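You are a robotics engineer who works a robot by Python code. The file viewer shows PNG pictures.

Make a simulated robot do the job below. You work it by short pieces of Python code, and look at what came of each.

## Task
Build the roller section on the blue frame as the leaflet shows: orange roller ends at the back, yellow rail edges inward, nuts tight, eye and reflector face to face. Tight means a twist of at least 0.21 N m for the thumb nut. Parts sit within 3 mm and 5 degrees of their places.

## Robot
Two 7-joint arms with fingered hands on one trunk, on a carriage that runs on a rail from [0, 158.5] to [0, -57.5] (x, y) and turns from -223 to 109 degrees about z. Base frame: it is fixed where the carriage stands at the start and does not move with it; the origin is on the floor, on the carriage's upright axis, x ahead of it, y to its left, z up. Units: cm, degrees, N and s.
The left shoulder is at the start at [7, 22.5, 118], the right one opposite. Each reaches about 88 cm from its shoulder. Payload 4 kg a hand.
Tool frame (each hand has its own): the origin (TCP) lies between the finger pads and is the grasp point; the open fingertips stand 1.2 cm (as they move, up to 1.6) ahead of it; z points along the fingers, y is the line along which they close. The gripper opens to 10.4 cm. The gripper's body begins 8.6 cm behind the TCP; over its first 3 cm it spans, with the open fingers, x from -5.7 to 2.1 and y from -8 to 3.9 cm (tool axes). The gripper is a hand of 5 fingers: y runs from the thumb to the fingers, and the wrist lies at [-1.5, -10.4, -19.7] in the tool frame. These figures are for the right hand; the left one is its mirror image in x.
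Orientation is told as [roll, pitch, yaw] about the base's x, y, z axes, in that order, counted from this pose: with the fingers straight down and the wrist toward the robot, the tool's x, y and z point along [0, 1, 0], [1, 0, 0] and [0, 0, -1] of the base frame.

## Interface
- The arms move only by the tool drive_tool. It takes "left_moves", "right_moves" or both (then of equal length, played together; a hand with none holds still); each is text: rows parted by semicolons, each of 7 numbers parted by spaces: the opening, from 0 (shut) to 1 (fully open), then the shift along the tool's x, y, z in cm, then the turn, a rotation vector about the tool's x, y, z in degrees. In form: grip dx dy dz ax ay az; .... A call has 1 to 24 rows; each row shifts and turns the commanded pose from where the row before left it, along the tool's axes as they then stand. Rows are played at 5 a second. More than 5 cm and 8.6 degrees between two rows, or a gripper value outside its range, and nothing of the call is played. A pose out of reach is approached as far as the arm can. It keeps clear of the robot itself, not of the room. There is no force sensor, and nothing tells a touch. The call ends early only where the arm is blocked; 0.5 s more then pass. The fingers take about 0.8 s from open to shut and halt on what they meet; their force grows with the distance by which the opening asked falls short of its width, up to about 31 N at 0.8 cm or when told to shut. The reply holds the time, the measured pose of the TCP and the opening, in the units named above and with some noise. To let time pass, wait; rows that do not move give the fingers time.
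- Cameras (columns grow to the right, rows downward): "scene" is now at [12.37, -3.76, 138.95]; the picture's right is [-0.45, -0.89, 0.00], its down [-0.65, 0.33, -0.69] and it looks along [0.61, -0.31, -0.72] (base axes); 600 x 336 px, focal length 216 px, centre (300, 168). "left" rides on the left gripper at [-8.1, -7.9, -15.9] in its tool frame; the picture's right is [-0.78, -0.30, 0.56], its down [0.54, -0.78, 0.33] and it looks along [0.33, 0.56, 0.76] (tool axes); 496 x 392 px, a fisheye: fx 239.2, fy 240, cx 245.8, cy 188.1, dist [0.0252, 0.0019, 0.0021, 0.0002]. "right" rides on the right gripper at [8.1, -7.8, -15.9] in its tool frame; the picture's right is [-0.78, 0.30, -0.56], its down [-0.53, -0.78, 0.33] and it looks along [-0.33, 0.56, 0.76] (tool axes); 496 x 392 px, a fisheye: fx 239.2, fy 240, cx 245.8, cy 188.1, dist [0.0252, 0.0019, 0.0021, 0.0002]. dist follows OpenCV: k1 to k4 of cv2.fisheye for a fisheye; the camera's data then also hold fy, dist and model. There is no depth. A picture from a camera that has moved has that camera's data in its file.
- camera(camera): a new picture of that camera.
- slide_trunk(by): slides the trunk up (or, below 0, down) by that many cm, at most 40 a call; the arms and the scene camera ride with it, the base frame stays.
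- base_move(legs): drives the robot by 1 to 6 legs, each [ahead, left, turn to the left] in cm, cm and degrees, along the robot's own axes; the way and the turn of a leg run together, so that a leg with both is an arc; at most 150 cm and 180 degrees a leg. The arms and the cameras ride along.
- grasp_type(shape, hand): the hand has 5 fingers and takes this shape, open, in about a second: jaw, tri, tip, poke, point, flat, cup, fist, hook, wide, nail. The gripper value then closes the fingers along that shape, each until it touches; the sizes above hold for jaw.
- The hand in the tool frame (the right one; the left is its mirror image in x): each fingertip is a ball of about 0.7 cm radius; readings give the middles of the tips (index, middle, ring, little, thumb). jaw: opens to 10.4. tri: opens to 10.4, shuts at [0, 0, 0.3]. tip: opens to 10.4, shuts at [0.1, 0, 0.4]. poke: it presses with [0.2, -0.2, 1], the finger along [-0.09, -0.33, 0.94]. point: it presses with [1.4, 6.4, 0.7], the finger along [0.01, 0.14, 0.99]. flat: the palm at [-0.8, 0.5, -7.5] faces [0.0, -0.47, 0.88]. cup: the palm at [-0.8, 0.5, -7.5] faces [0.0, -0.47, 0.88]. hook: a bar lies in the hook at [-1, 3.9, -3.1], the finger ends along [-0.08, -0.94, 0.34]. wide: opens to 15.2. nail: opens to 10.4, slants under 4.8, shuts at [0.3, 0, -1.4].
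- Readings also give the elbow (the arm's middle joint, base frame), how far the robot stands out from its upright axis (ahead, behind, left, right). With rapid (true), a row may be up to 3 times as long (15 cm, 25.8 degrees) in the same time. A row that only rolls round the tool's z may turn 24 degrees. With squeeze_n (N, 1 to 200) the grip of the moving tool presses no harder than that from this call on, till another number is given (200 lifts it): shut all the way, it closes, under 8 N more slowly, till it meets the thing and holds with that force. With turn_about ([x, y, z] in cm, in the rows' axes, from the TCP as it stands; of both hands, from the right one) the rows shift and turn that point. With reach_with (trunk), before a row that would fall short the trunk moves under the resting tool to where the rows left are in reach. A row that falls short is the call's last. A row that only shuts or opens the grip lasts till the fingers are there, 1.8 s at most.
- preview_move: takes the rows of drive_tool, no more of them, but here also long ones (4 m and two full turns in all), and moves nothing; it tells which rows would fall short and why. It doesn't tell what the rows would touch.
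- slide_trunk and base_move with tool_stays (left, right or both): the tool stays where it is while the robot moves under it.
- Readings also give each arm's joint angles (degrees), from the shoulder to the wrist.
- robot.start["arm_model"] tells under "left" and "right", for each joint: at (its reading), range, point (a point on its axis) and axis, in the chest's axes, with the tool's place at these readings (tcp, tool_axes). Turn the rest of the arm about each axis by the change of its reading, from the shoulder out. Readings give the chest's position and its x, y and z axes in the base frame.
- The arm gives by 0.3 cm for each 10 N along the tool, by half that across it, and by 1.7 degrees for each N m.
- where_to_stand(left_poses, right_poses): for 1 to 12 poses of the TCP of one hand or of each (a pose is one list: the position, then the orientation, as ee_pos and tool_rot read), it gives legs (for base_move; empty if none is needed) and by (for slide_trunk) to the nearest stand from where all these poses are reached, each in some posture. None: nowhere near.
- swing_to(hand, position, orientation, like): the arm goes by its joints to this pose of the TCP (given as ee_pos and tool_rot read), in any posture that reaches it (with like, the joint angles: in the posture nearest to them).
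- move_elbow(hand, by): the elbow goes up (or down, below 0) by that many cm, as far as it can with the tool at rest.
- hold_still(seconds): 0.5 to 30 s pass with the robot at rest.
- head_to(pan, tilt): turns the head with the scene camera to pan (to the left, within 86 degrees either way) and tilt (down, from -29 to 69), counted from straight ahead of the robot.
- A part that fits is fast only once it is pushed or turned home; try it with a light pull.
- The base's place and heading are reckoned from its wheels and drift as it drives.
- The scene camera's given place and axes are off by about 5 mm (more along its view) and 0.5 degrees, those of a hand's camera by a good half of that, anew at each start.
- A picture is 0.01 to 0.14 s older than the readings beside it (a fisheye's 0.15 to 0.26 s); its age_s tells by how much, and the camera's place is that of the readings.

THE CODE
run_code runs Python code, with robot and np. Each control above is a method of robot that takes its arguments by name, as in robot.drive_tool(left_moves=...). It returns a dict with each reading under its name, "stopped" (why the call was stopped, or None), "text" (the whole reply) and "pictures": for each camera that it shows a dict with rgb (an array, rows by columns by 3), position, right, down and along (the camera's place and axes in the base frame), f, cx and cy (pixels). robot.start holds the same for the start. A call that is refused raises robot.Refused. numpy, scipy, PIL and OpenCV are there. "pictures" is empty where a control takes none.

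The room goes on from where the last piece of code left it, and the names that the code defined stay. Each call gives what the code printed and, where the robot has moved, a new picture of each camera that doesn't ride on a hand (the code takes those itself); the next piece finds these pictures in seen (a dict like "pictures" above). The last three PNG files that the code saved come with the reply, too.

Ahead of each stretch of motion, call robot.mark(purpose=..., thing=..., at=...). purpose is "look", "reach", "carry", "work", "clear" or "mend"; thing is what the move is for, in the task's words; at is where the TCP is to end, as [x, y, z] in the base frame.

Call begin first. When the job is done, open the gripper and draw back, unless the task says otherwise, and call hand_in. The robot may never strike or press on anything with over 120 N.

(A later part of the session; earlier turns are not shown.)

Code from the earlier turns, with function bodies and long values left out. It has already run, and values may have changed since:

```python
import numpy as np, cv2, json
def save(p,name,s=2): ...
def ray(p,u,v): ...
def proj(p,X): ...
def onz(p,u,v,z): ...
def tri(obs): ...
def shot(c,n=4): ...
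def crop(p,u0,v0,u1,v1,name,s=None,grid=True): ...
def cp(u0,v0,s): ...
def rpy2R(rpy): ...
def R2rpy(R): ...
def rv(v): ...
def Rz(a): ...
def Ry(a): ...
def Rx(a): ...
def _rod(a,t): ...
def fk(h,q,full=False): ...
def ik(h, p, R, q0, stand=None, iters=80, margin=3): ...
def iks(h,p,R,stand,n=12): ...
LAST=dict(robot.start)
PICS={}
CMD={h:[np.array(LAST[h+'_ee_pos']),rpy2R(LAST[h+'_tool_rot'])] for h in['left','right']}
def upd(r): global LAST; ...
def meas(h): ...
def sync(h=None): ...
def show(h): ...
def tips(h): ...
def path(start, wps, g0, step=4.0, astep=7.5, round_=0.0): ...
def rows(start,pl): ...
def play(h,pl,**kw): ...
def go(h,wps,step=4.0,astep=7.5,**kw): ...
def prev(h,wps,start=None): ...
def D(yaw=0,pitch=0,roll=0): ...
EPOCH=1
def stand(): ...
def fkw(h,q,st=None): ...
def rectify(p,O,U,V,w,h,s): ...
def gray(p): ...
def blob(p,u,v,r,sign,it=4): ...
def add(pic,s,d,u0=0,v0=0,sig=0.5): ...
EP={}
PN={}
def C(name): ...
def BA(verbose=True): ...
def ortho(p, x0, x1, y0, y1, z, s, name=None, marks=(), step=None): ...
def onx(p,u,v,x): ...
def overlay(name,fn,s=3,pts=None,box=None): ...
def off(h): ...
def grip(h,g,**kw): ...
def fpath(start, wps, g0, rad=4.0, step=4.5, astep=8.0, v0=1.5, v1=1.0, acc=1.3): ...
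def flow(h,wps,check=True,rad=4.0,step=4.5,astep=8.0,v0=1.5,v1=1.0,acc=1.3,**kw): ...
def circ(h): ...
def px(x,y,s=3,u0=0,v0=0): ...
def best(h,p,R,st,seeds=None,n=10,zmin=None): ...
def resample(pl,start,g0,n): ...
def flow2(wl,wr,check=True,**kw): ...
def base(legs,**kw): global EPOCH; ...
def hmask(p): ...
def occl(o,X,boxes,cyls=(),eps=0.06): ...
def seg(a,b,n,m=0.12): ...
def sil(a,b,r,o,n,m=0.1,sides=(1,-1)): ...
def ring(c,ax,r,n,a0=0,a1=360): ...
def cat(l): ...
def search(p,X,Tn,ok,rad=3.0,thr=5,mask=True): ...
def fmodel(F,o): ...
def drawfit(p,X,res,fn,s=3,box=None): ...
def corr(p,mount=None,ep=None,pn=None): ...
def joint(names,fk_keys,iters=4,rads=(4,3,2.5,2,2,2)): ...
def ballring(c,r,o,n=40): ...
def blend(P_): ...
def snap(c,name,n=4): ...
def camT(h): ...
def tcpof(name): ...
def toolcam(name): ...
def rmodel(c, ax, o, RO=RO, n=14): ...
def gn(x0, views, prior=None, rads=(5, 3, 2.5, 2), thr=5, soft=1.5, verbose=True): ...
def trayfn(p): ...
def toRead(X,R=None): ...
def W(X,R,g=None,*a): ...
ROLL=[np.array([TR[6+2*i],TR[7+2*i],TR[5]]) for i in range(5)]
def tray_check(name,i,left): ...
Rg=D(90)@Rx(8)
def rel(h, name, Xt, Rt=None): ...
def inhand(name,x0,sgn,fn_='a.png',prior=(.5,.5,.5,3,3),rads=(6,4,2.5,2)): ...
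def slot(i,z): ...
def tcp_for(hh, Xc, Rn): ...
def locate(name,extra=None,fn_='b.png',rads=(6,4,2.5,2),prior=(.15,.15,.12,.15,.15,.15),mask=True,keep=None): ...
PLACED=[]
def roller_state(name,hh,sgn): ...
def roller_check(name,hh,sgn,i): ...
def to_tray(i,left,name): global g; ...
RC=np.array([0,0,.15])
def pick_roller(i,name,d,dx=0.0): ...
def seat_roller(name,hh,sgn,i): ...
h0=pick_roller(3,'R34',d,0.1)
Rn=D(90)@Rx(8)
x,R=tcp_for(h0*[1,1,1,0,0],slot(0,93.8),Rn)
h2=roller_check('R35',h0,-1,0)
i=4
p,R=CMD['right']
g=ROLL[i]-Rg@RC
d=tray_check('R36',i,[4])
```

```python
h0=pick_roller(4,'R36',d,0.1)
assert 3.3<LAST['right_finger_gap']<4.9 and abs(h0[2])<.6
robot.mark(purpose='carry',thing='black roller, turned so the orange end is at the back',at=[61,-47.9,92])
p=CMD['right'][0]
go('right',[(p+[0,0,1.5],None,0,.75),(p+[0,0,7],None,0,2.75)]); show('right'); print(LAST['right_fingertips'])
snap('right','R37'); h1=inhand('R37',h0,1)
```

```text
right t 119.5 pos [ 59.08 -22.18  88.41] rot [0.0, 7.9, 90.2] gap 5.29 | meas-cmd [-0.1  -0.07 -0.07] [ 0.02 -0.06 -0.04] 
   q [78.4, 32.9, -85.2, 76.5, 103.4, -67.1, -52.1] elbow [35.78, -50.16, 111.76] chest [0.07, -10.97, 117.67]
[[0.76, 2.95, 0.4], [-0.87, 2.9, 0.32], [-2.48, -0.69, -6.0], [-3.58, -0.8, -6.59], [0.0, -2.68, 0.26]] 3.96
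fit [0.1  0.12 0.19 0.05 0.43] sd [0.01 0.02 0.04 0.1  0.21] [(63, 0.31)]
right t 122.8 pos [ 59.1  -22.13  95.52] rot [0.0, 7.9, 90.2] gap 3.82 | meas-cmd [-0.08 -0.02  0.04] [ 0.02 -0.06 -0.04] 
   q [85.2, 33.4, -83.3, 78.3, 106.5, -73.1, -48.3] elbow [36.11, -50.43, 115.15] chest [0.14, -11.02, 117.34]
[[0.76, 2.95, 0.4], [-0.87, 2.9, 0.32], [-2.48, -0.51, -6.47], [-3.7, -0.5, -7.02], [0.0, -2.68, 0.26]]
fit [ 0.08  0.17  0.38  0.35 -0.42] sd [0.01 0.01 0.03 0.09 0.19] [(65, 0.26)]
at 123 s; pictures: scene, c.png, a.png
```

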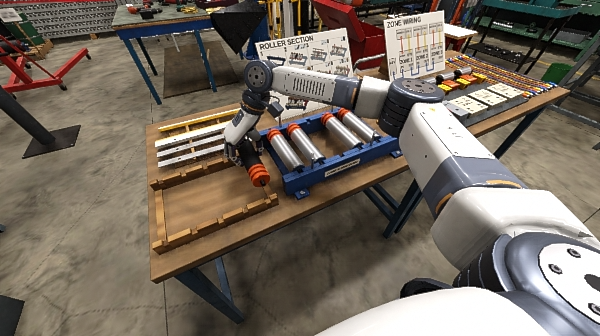

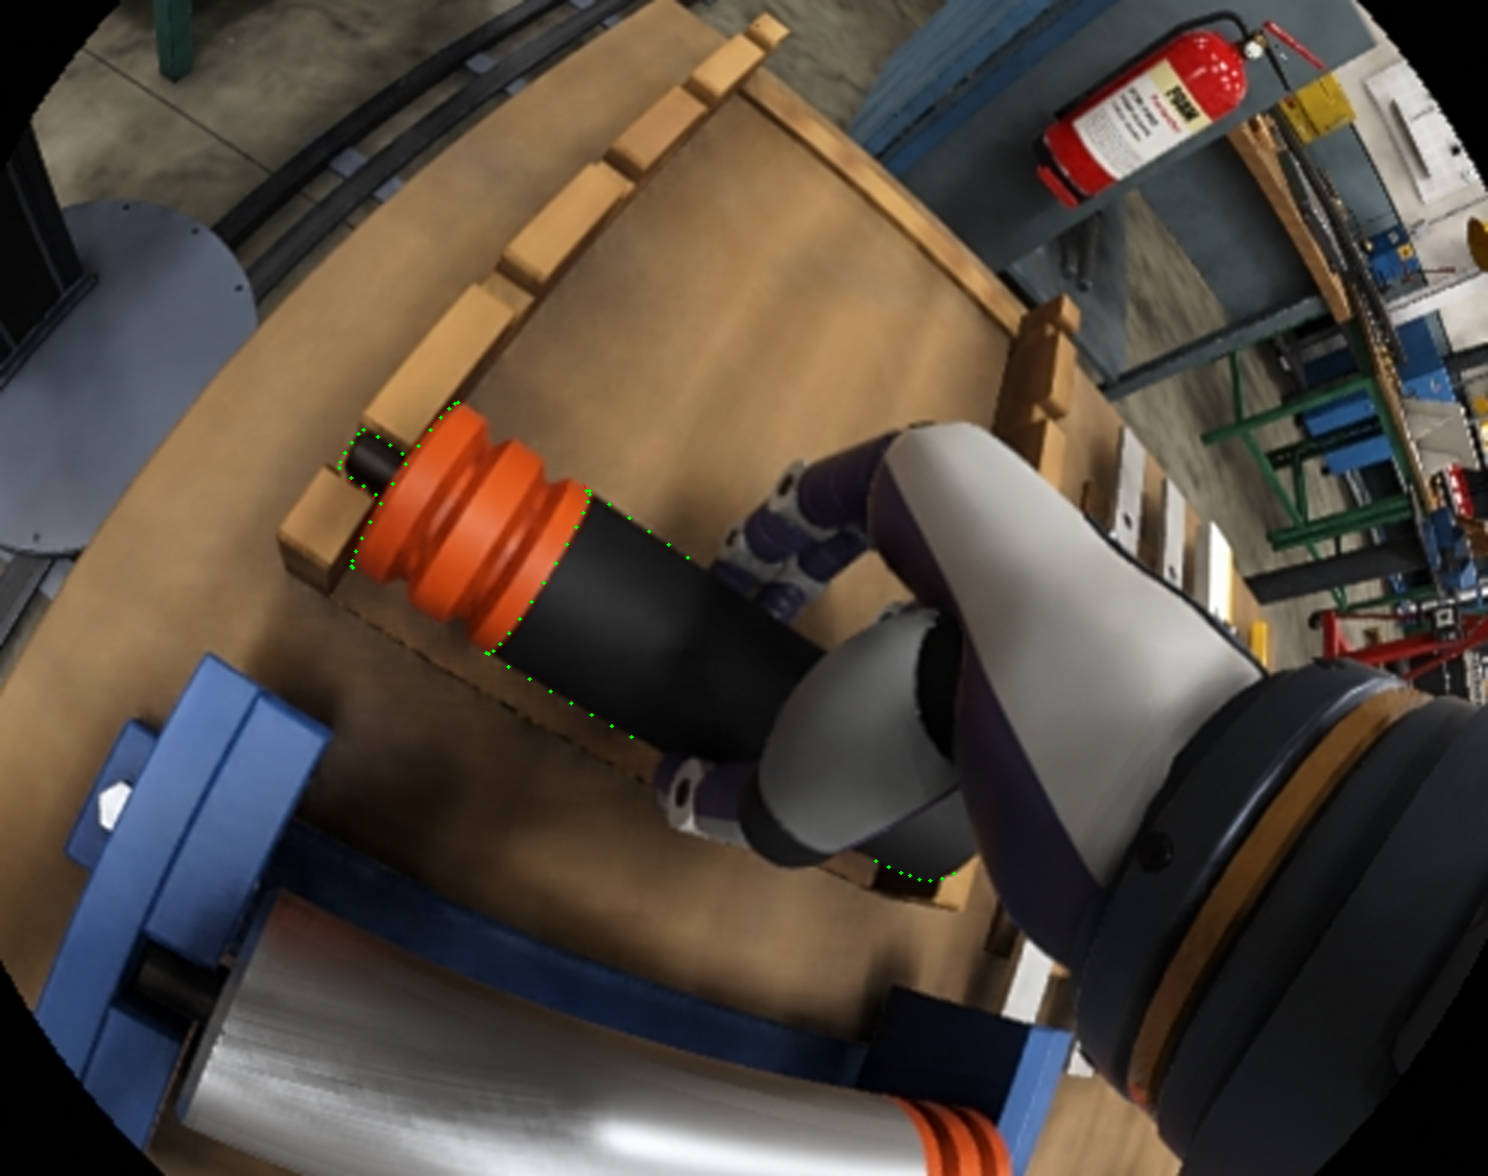

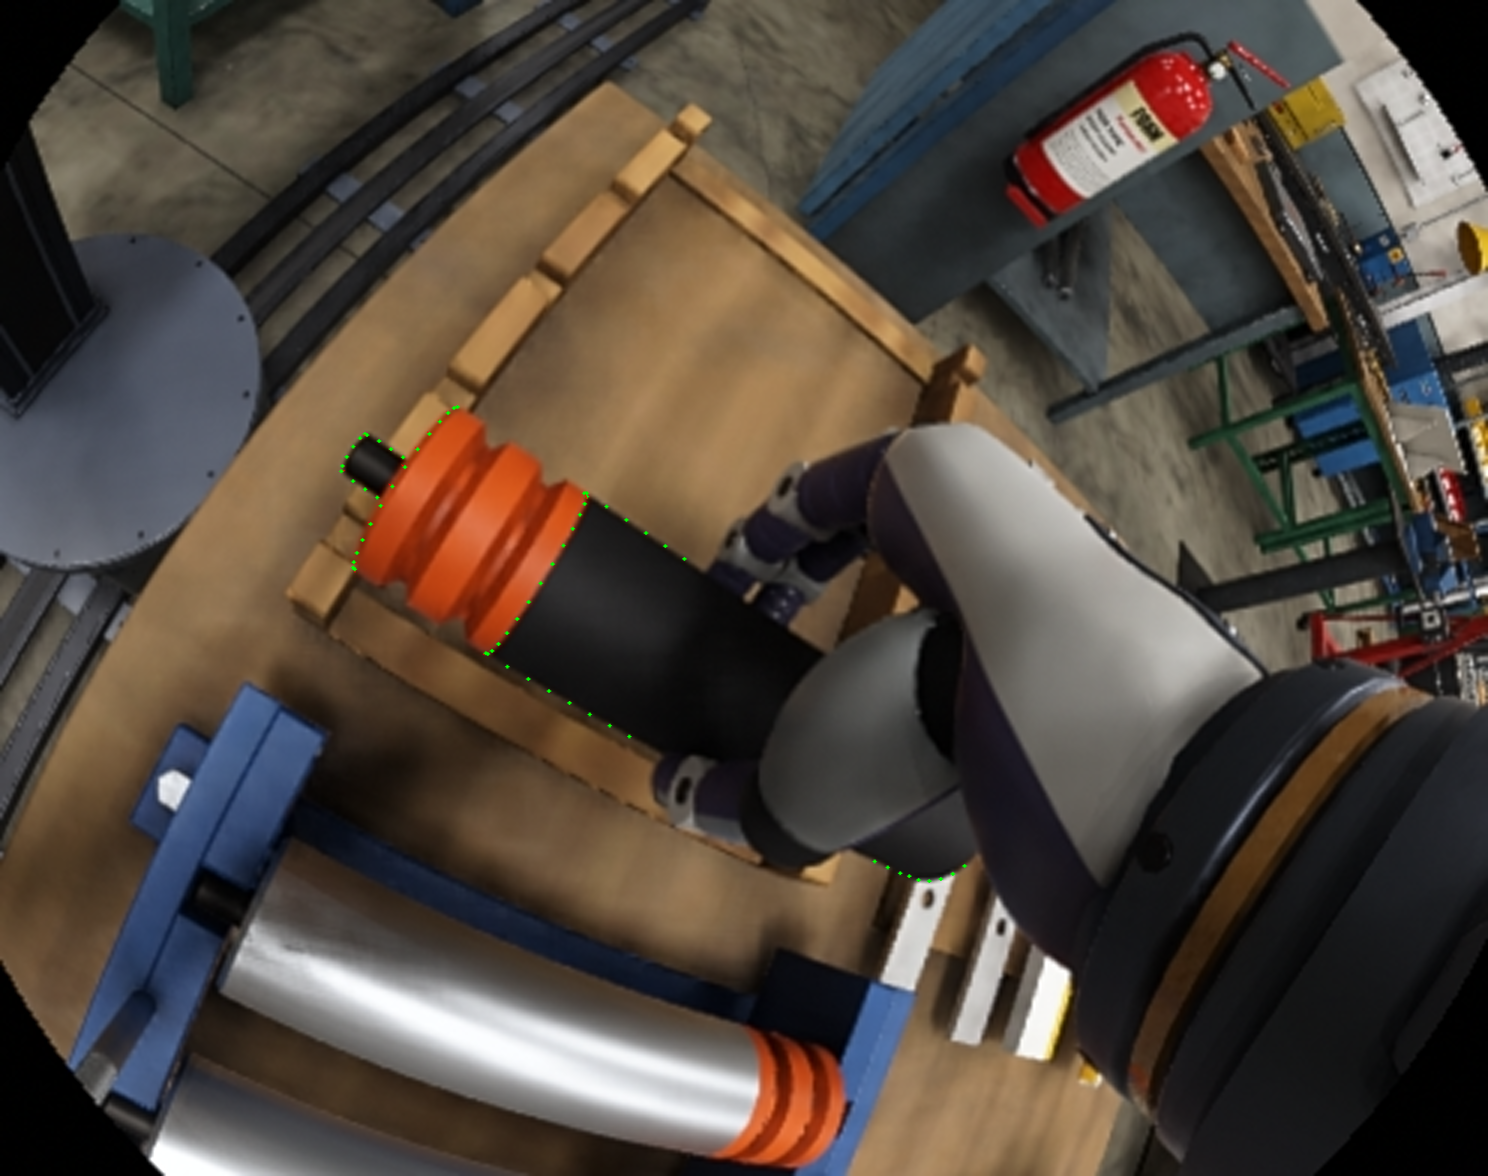

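```python
Rn=D(-90)@Rx(-1); x,R=tcp_for(h1*[1,1,1,0,0],slot(2,94.2),Rn); p=CMD['right'][0]
flow('right',[([p[0]-.5,p[1]-1,104],D(85)@Rx(8),0,3),([58,-35,104.5],D(0)@Rx(4),0),W([x[0],x[1],104],R,0,2),W([x[0],x[1],99],R,0,1),W(x,R,0)],v0=1.0,squeeze_n=30); show('right')
snap('right','R38'); h2=roller_check('R38',h1,1,2)
```

```text
right t 130.0 pos [ 60.78 -47.79  94.58] rot [-0.2, -0.8, -90.3] gap 3.66 | meas-cmd [-0.05  0.07  0.  ] [ 0.2   0.2  -0.27] 
   q [97.6, 41.9, -108.7, 81.9, 68.3, -101.6, 128.8] elbow [33.24, -55.18, 120.99] chest [0.18, -11.06, 118.12]
fit [ 0.07  0.14  0.34 -0.51 -0.74] sd [0.01 0.02 0.04 0.09 0.22] [(62, 0.36)]
fit [-0.21 -0.17  0.   -0.06 -0.06  0.04] sd [0.01 0.01 0.02 0.05 0.06 0.02] [(95, 0.19)]
centre-slot [-0.21  0.    2.64] front end [-0.21 -0.06  2.81] back end [-0.21  0.06  2.48]
at 130 s; pictures: scene, a.png, b.png
```

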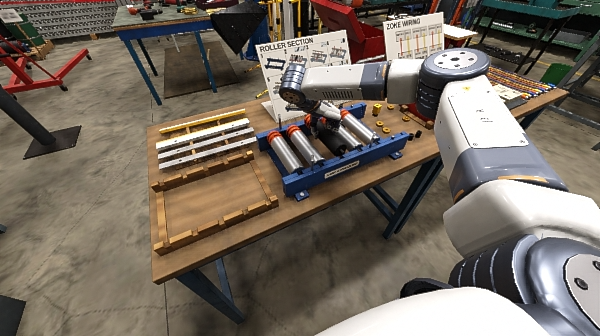

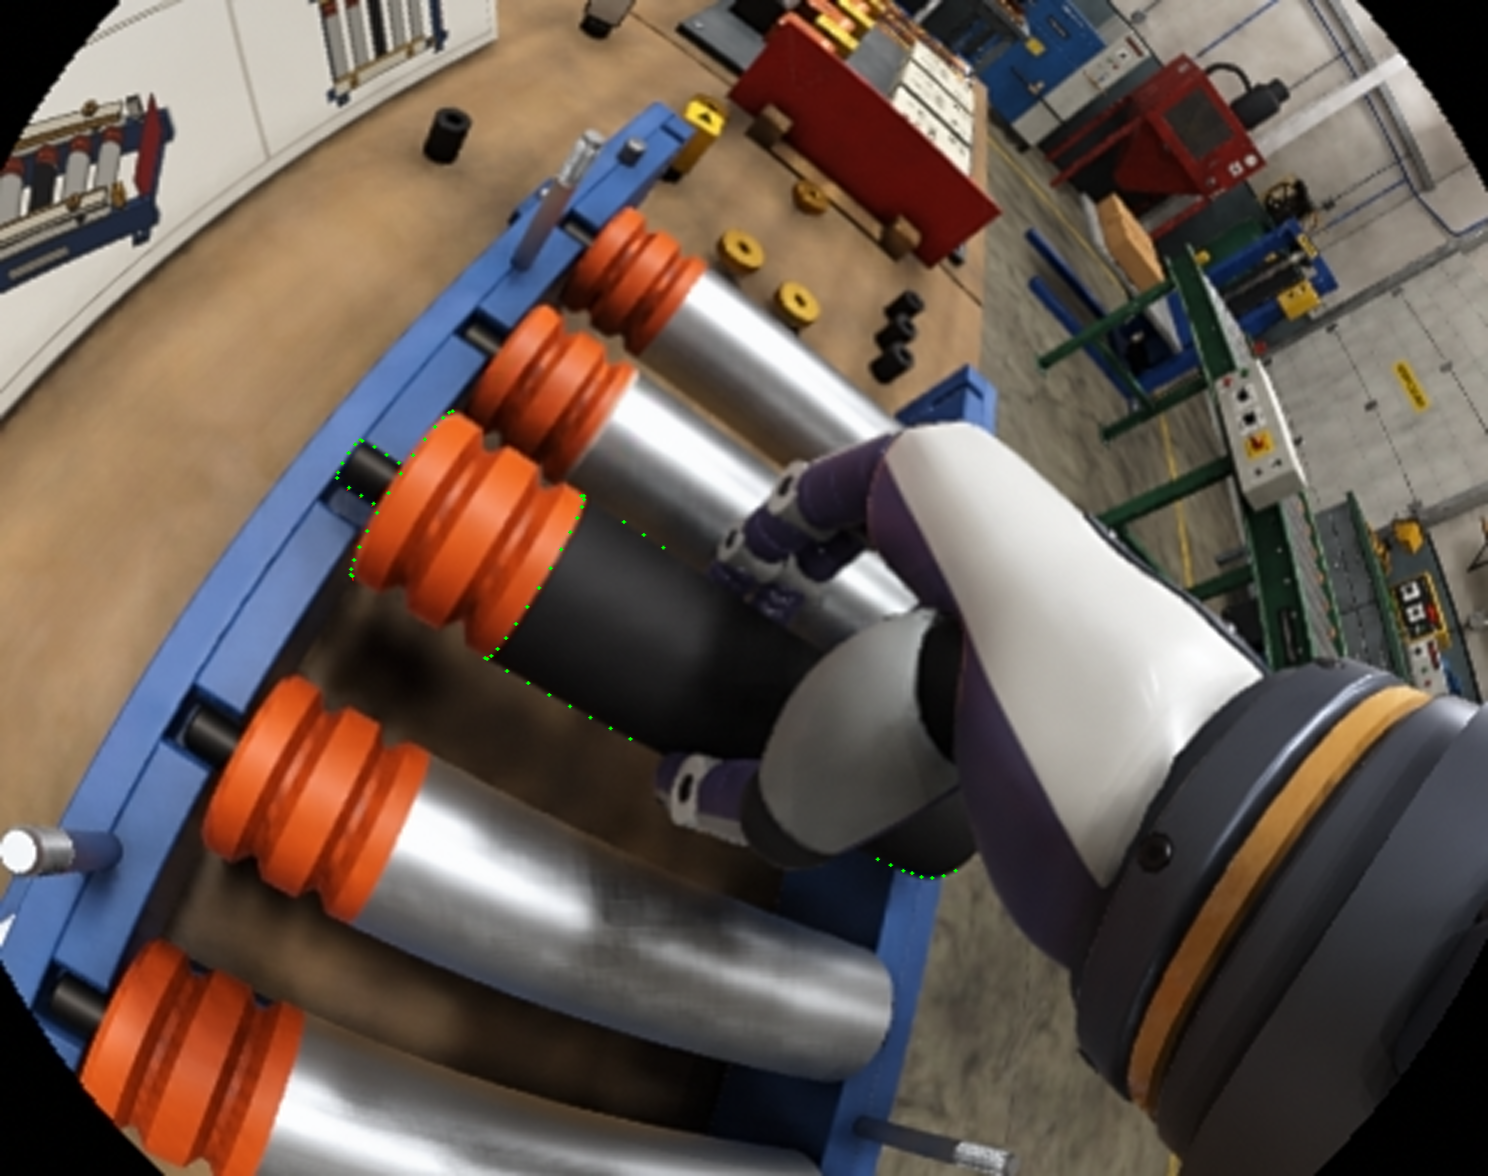

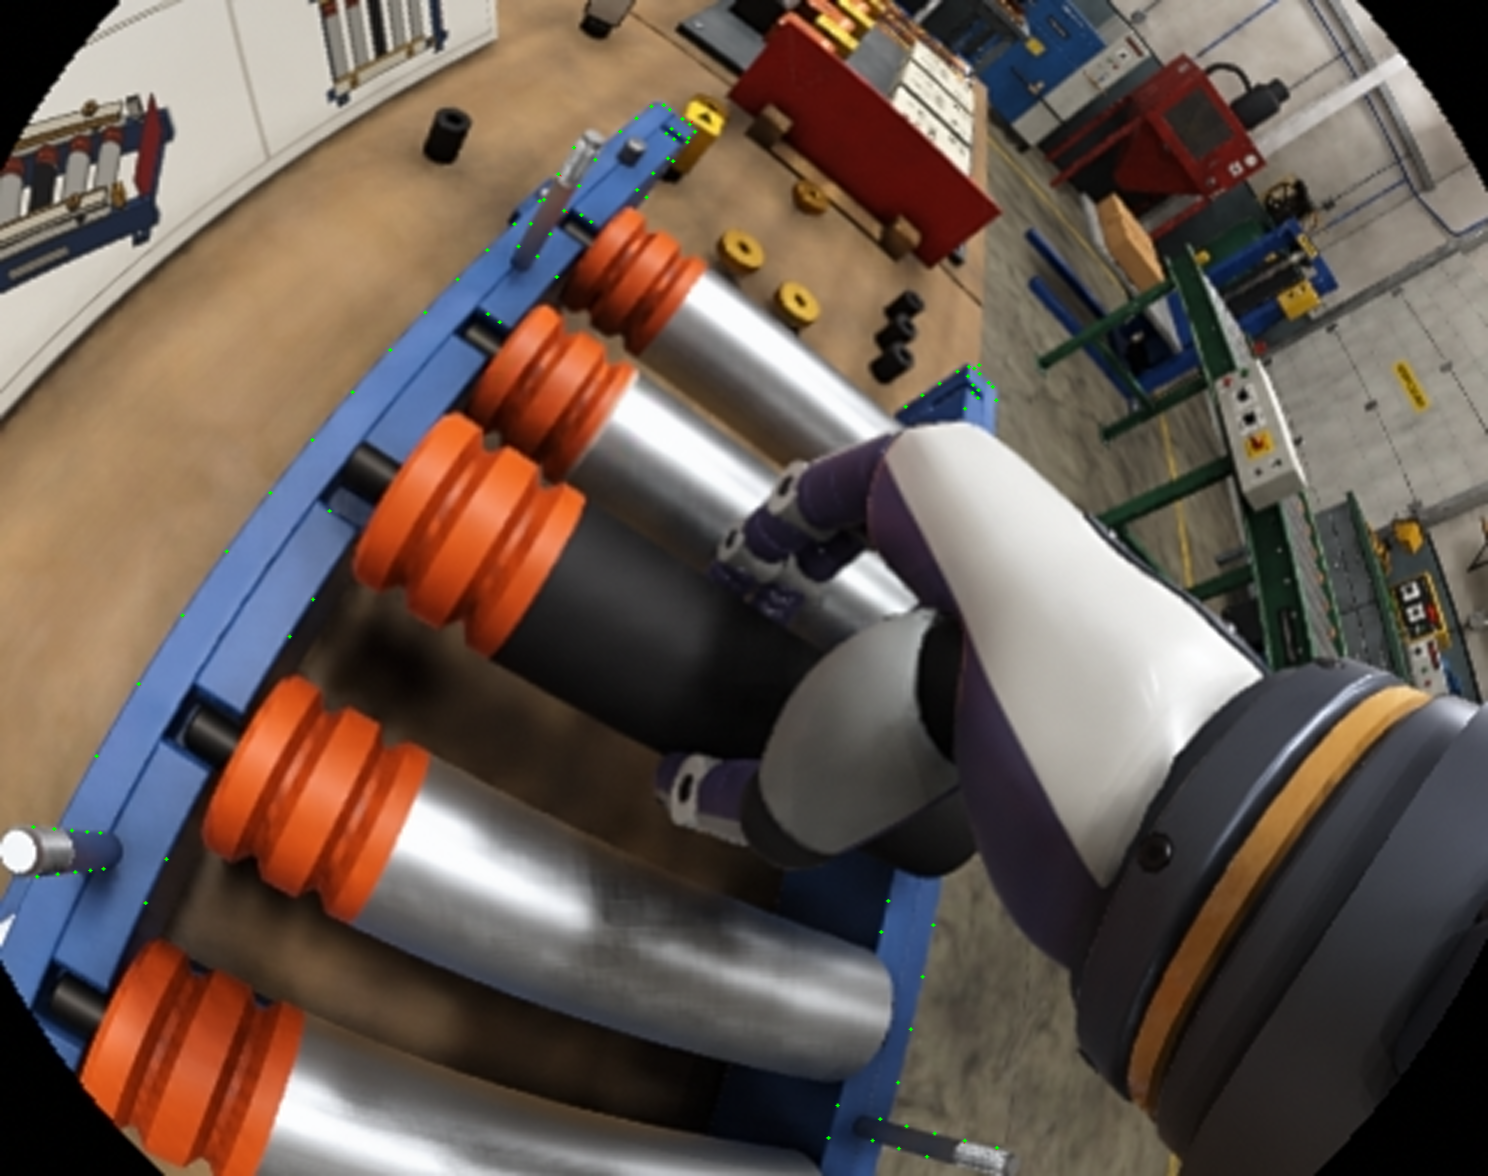

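```python
h4=seat_roller('R38',h2,1,2)
```

```text
fit [ 0.06  0.16  0.39 -0.36 -0.72] sd [0.01 0.01 0.04 0.09 0.21] [(63, 0.28)]
fit [-0.26 -0.16  0.19  0.07  0.45 -0.02] sd [0.01 0.01 0.03 0.08 0.07 0.03] [(93, 0.4)]
centre-slot [-0.01  0.04  1.69] front end [-0.01  0.02  1.76] back end [-0.01  0.05  1.63]
right t 131.8 pos [ 60.91 -47.78  91.99] rot [0.9, -1.3, -90.4] gap 3.66 | meas-cmd [-0.13  0.12  0.14] [-0.11 -0.02 -0.05] 
   q [96.4, 40.9, -111.7, 81.3, 67.9, -98.0, 131.3] elbow [33.87, -54.42, 120.12] chest [0.03, -11.17, 118.16]
fit [ 0.08  0.11  0.29 -0.36 -0.82] sd [0.01 0.02 0.05 0.12 0.3 ] [(60, 0.35)]
fit [-0.11 -0.16  0.01 -0.01 -0.01  0.  ] sd [0.01 0.01 0.02 0.04 0.06 0.03] [(91, 0.13)]
centre-slot [0.04 0.04 0.16] front end [0.04 0.03 0.14] back end [0.04 0.06 0.17]
at 132 s; pictures: scene, a.png, b.png
```

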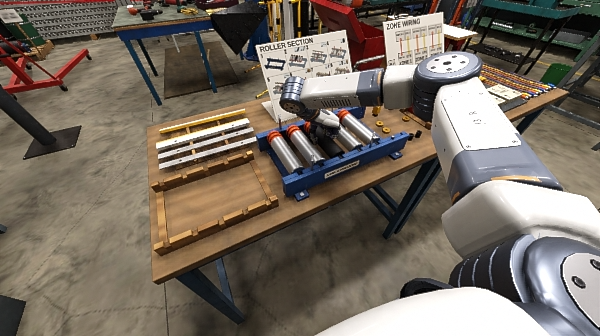

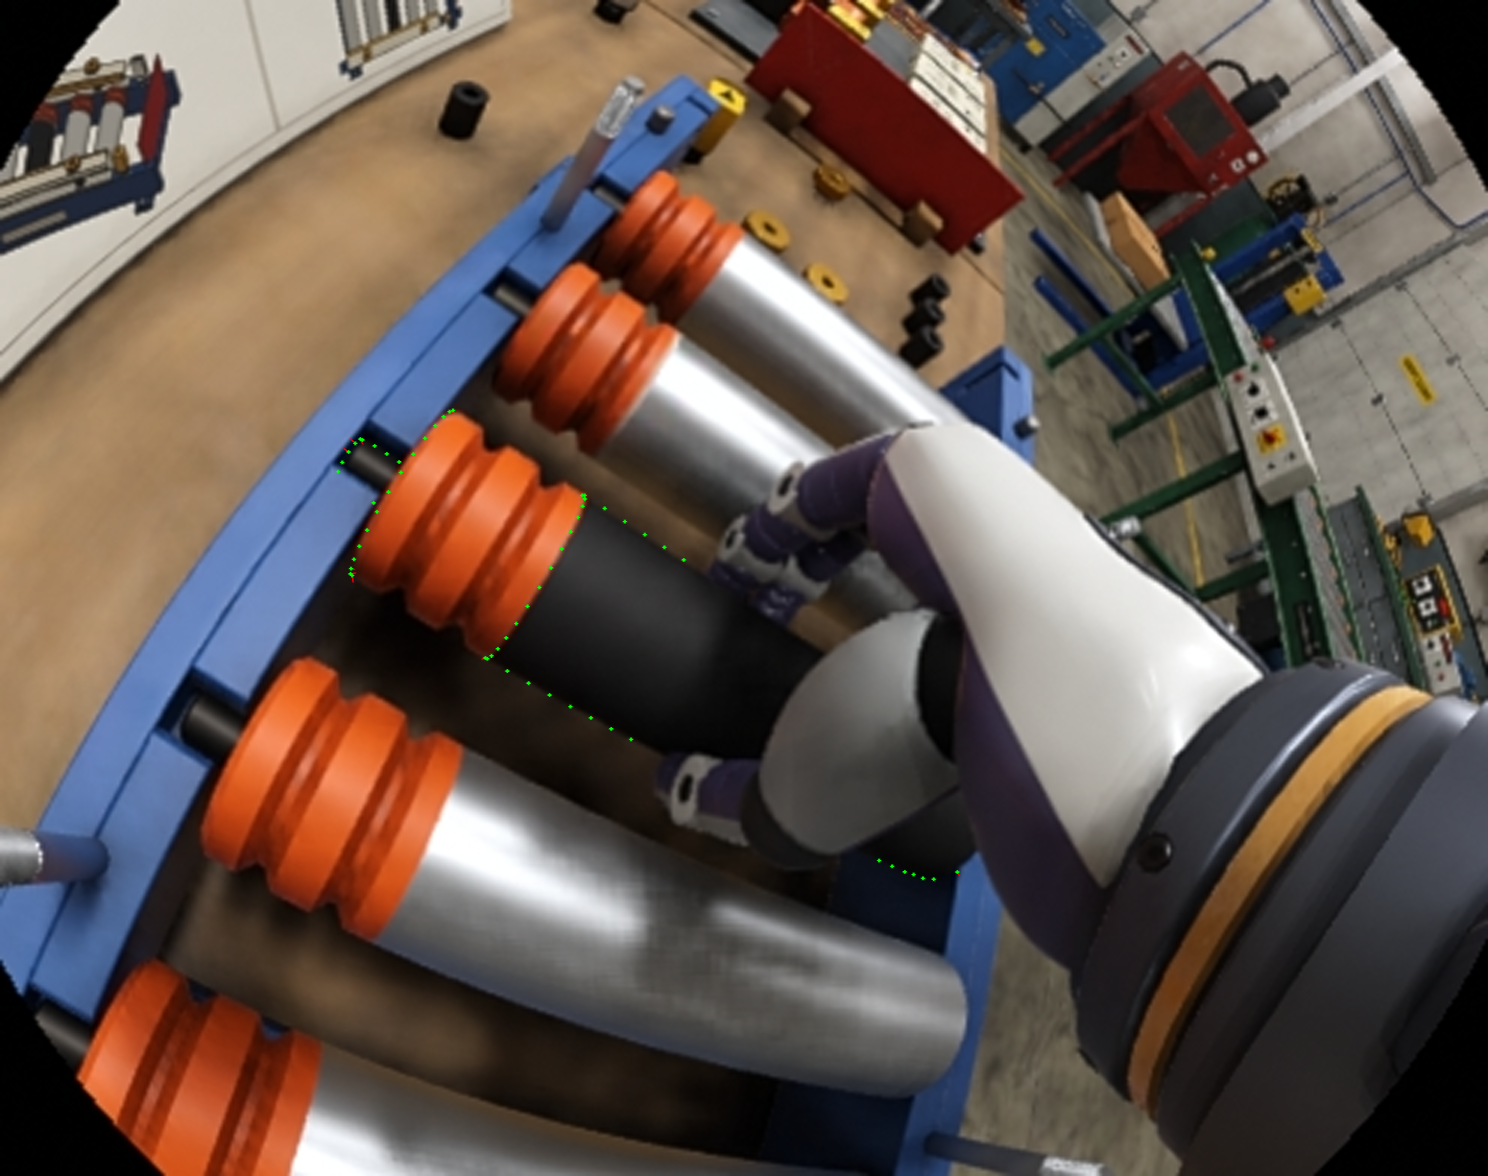

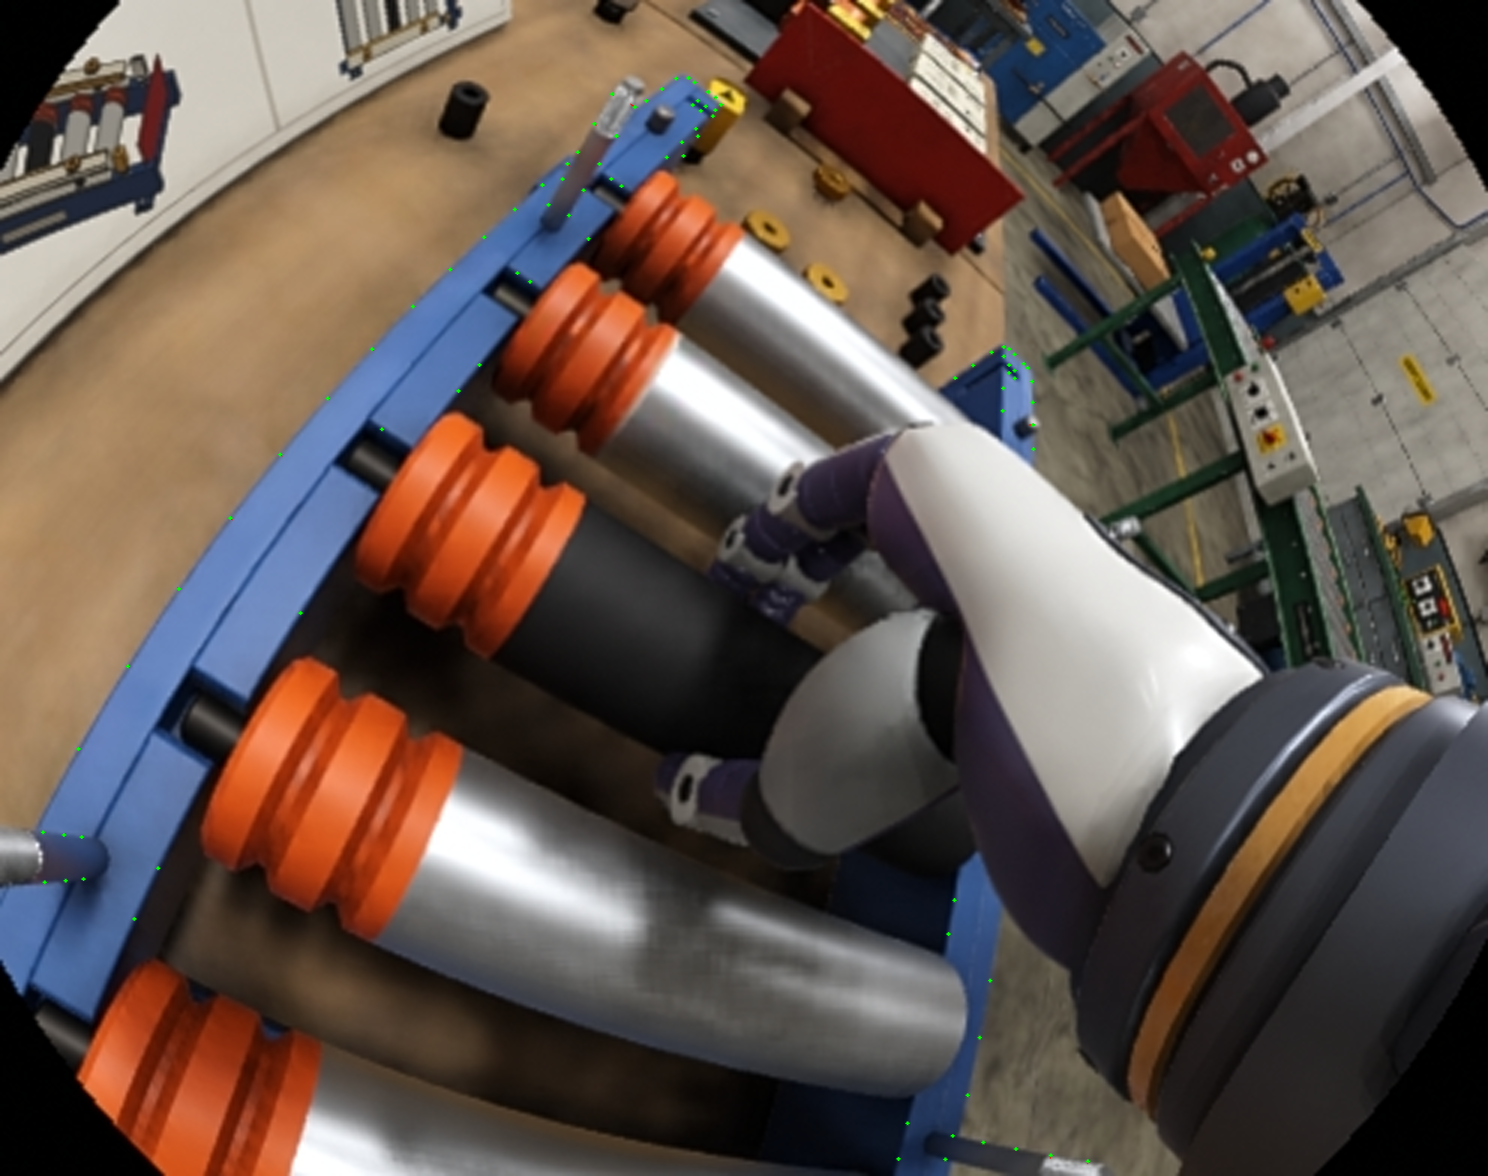

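```python
robot.mark(purpose='clear',thing='black roller',at=[61,-47.9,102])
grip('right',0.49); PLACED.append(2)
p,R=CMD['right']
robot.mark(purpose='reach',thing='first keeper strip',at=[78.5,-12.5,87.5])
flow('right',[(p+[0,0,11],R,0.5,3),([63,-33,107],D(0),0.4)],v0=.8); show('right')
snap('right','R39'); overlay('R39','a.png',pts={})
cy=[]
for j in range(5): s=slot(j,91.62); cy+=[(s-[9.8,0,0],s+[9.8,0,0],2.5),(s-[11.4,0,0],s+[11.4,0,0],.75)]
ROLLCY=cy
locate('R39',([],ROLLCY),None)
ortho(C('R39'),72,102,-34,8,87.3,33,'b.png',step=2); ortho(C('R2'),72,102,-34,8,87.3,33,'c.png',step=2);
```

```text
right t 137.9 pos [ 63.08 -32.83 107.06] rot [-0.1, 0.1, -0.1] gap 4.2 | meas-cmd [0.08 0.17 0.06] [-0.1  0.1 -0.1] 
   q [108.9, 47.5, -101.2, 97.8, 73.4, -68.0, 54.8] elbow [30.31, -57.49, 125.64] chest [-0.02, -10.99, 118.0]
fit [-0.13 -0.25 -0.06 -0.09  0.12  0.01] sd [0.03 0.02 0.03 0.06 0.09 0.03] [(104, 0.18)]
at 138 s; pictures: scene, a.png, b.png, c.png
```

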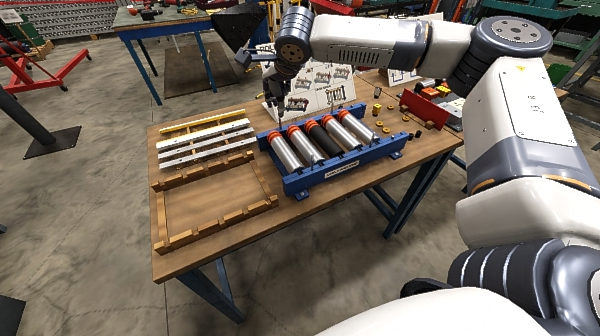

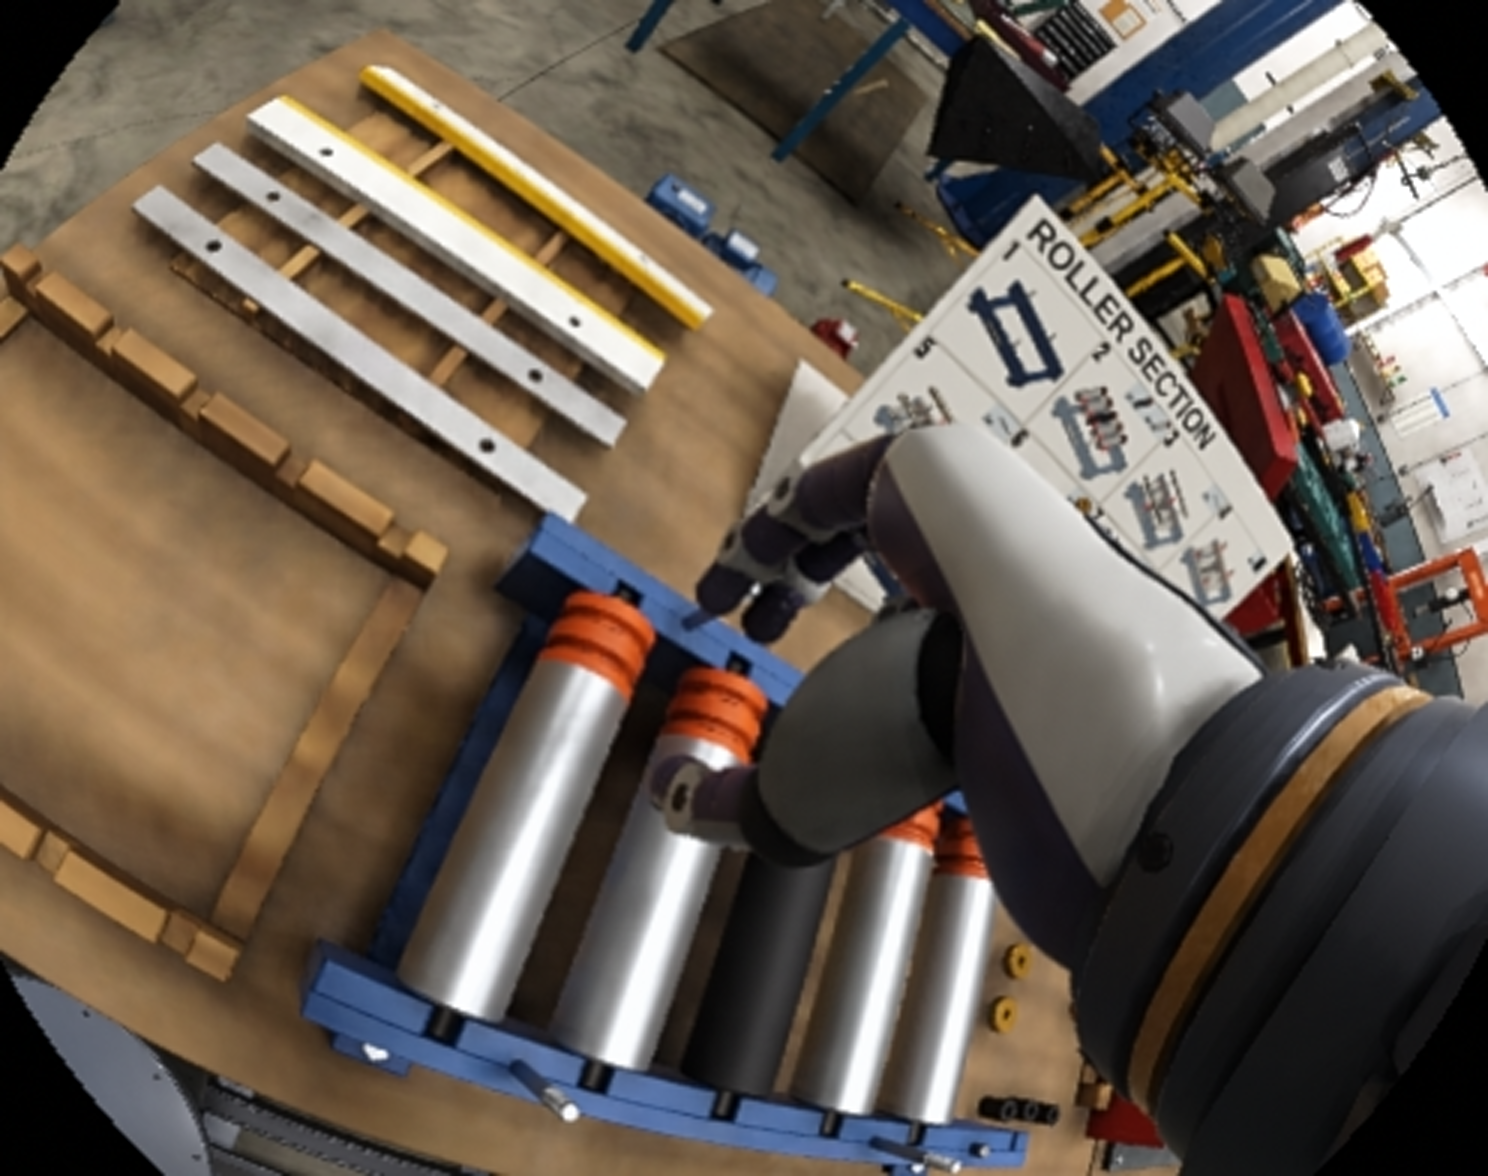

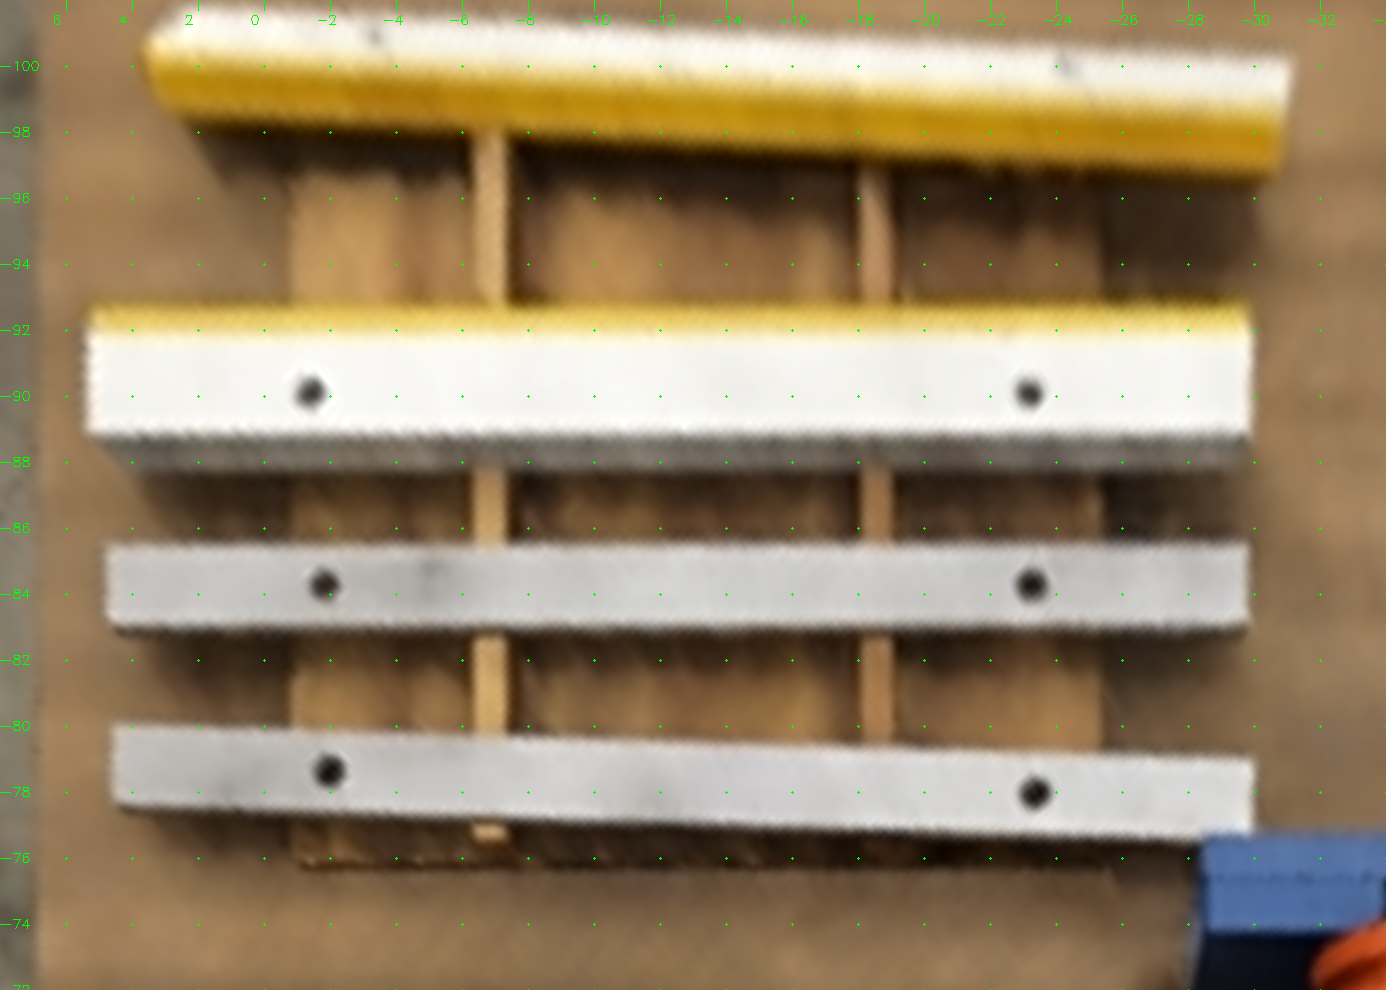

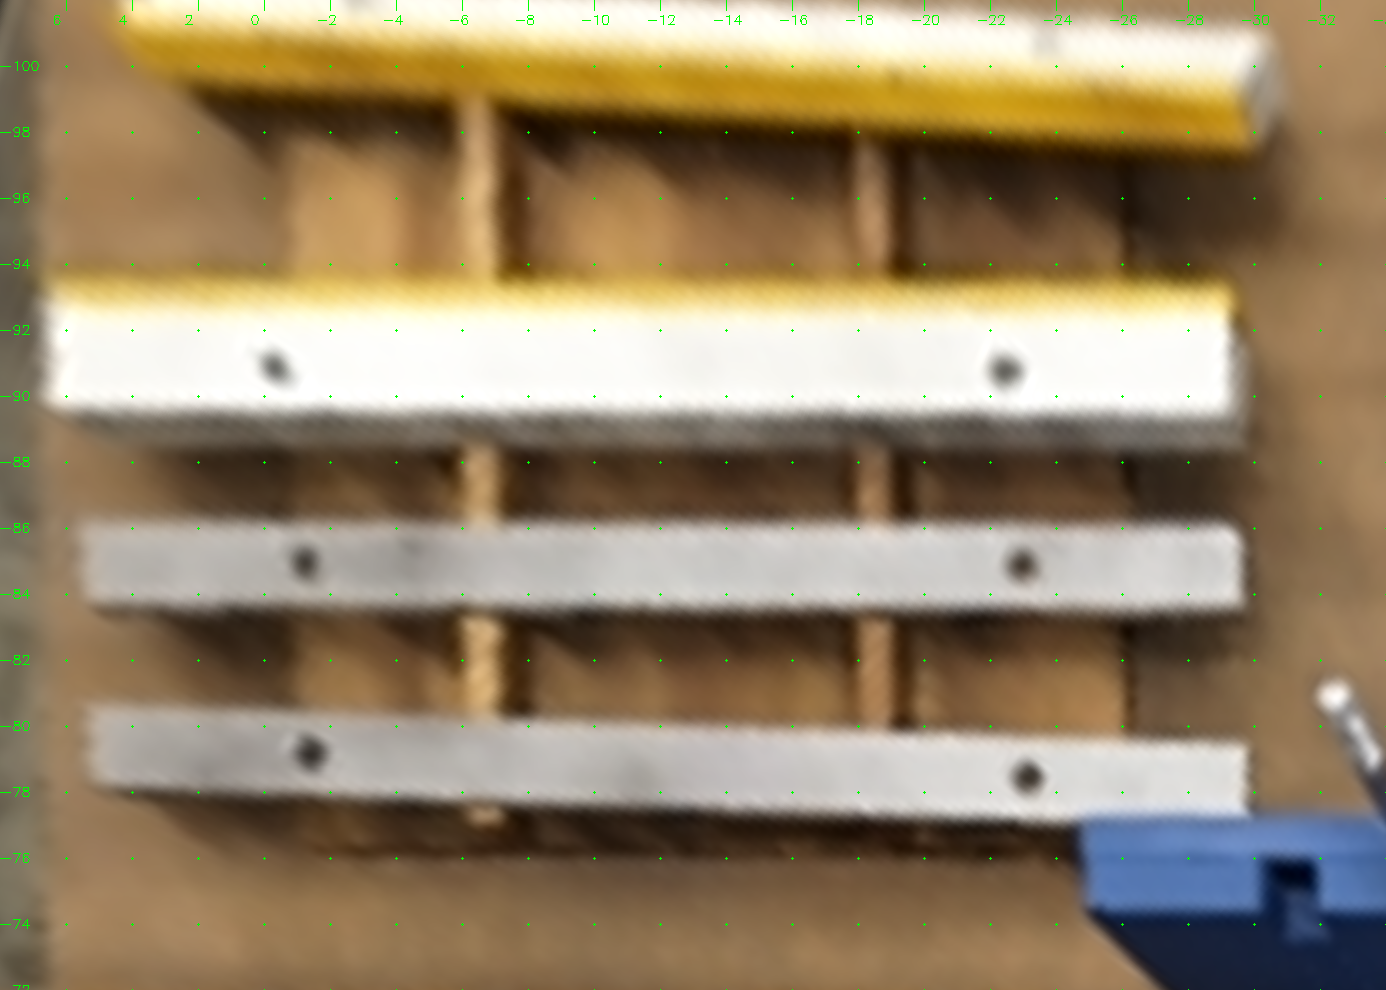

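```python
# update the offset of this stand from the located pictures
nm=[n for n in PICS if PICS[n]['epoch']==2 and n in PN and n not in('R20',)]
A=np.array([PN[n] for n in nm]); print(len(nm),A.mean(0).round(2),A.std(0).round(2))
m=np.median(A,0); EP[2]=EP[2]+[m[0],m[1],0]
for n in nm+['R20']: PN[n]=PN[n]-[m[0],m[1],0,0,0,0]
poses=[('s1',[78.3,-12.6,87.4]),('s2',[84.3,-12.5,87.4]),('rA',[90.3,-12.4,87.8]),('rB',[95,-13,86.3]),('back',[72.4,-47.85,93]),('backH',[72.4,-47.85,101]),('front',[49.65,-47.85,93]),('frontH',[49.65,-47.85,101])]
for th in[25,40,55]:
  for by in[-20,-10,0]:
    for cz in[118,128]:
        st=(by,th,cz); out=[]
        for nm_,p in poses:
            b=best('right',p,D(0),st); out.append(nm_+':'+('--' if b is None else '%d(%d)'%(b[0],b[1][1])))
        print(th,by,cz,' '.join(out))
```

```text
16 [-0.11 -0.15  0.   -0.01  0.04  0.01] [0.07 0.05 0.09 0.1  0.14 0.04]
25 -20 118 s1:51(31) s2:27(21) rA:-- rB:-- back:39(84) backH:39(84) front:-5(46) frontH:-6(50)
25 -20 128 s1:41(26) s2:3(10) rA:-- rB:-- back:45(79) backH:40(83) front:1(48) frontH:-4(46)
25 -10 118 s1:54(46) s2:42(37) rA:-- rB:-- back:48(82) backH:48(84) front:-- frontH:--
25 -10 128 s1:53(41) s2:29(31) rA:-- rB:-- back:54(85) backH:49(83) front:-- frontH:--
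25 0 118 s1:54(58) s2:48(49) rA:16(34) rB:-- back:-- backH:-- front:-- frontH:--
25 0 128 s1:58(53) s2:36(43) rA:-- rB:-- back:51(87) backH:-- front:-- frontH:--
40 -20 118 s1:51(57) s2:51(50) rA:25(39) rB:-- back:-- backH:-- front:-- frontH:--
40 -20 128 s1:57(52) s2:40(44) rA:-4(24) rB:-- back:-- backH:-- front:-- frontH:--
40 -10 118 s1:45(71) s2:59(64) rA:37(54) rB:-- back:-- backH:-- front:-- frontH:--
40 -10 128 s1:53(65) s2:50(58) rA:23(46) rB:-- back:-- backH:-- front:-- frontH:--
40 0 118 s1:43(83) s2:59(75) rA:40(65) rB:5(48) back:-- backH:-- front:-- frontH:--
40 0 128 s1:51(77) s2:52(68) rA:27(57) rB:-- back:-- backH:-- front:-- frontH:--
55 -20 118 s1:41(82) s2:57(76) rA:45(68) rB:20(57) back:-- backH:-- front:-- frontH:--
55 -20 128 s1:49(75) s2:55(69) rA:33(60) rB:-- back:-- backH:-- front:-- frontH:--
55 -10 118 s1:37(66) s2:52(89) rA:50(80) rB:28(70) back:-- backH:-- front:-- frontH:--
55 -10 128 s1:45(87) s2:60(81) rA:40(72) rB:3(55) back:-- backH:-- front:-- frontH:--
55 0 118 s1:-- s2:-- rA:49(89) rB:26(78) back:-- backH:-- front:-- frontH:--
55 0 128 s1:46(39) s2:57(89) rA:38(80) rB:-- back:-- backH:-- front:-- frontH:--
at 138 s; pictures: none, as the robot has not moved
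```

```python
for st in[(-25,28,115),(-24,30,115),(-23,28,115),(-25,28,118)]:
    print(st,[(n,None if (b:=best('right',p,D(0),st)) is None else (int(b[0]),int(b[1][1]),int(b[1][3]))) for n,p in poses[:2]+poses[4:6]])
def goto_stand(y,th,order='ty'):
    y0,t0,_=stand(); legs=[]
    def tr(t): d=y-y0; return [d*np.sin(np.radians(t)),d*np.cos(np.radians(t)),0]
    if order=='yt':
        if abs(y-y0)>.5: legs.append(tr(t0))
        if abs(th-t0)>.5: legs.append([0,0,th-t0])
    else:
        if abs(th-t0)>.5: legs.append([0,0,th-t0])
        if abs(y-y0)>.5: legs.append(tr(th))
    e=EP.get(EPOCH,np.zeros(3)).copy(); base([[float(v) for v in l] for l in legs]); EP[EPOCH]=e
robot.mark(purpose='reach',thing='first keeper strip',at=[78.3,-12.6,87.4])
goto_stand(-23.5,29,'yt'); show('right'); show('left')
snap('right','R40'); overlay('R40','a.png')
```

```text
(-25, 28, 115) [('s1', (50, 29, 62)), ('s2', (24, 19, 36)), ('back', (35, 85, 98)), ('backH', (35, 84, 98))]
(-24, 30, 115) [('s1', (49, 34, 66)), ('s2', (31, 26, 43)), ('back', (34, 89, 99)), ('backH', (35, 88, 98))]
(-23, 28, 115) [('s1', (50, 33, 65)), ('s2', (29, 23, 41)), ('back', (35, 87, 98)), ('backH', (36, 86, 97))]
(-25, 28, 118) [('s1', (48, 28, 60)), ('s2', (21, 18, 33)), ('back', (35, 84, 98)), ('backH', (35, 84, 98))]
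base [0.11, -23.68, 29.0] [0.04, -23.72, 118.13] 29.16
right t 140.7 pos [ 65.69 -12.07 106.89] rot [0.1, 0.2, 29.0] gap 4.21 | meas-cmd [0. 0. 0.] [0. 0. 0.] 
   q [108.9, 47.5, -101.2, 97.8, 73.4, -68.0, 54.8] elbow [48.92, -49.15, 125.63] chest [0.04, -23.72, 118.13]
left t 140.7 pos [ 19.53  32.37 122.12] rot [0.0, -25.0, 29.0] gap 10.38 | meas-cmd [0. 0. 0.] [0. 0. 0.] 
   q [93.6, 98.3, -54.6, 129.0, 81.0, -67.9, 34.9] elbow [-24.48, 27.42, 118.88] chest [0.04, -23.72, 118.13]
at 141 s; pictures: scene, a.png
```

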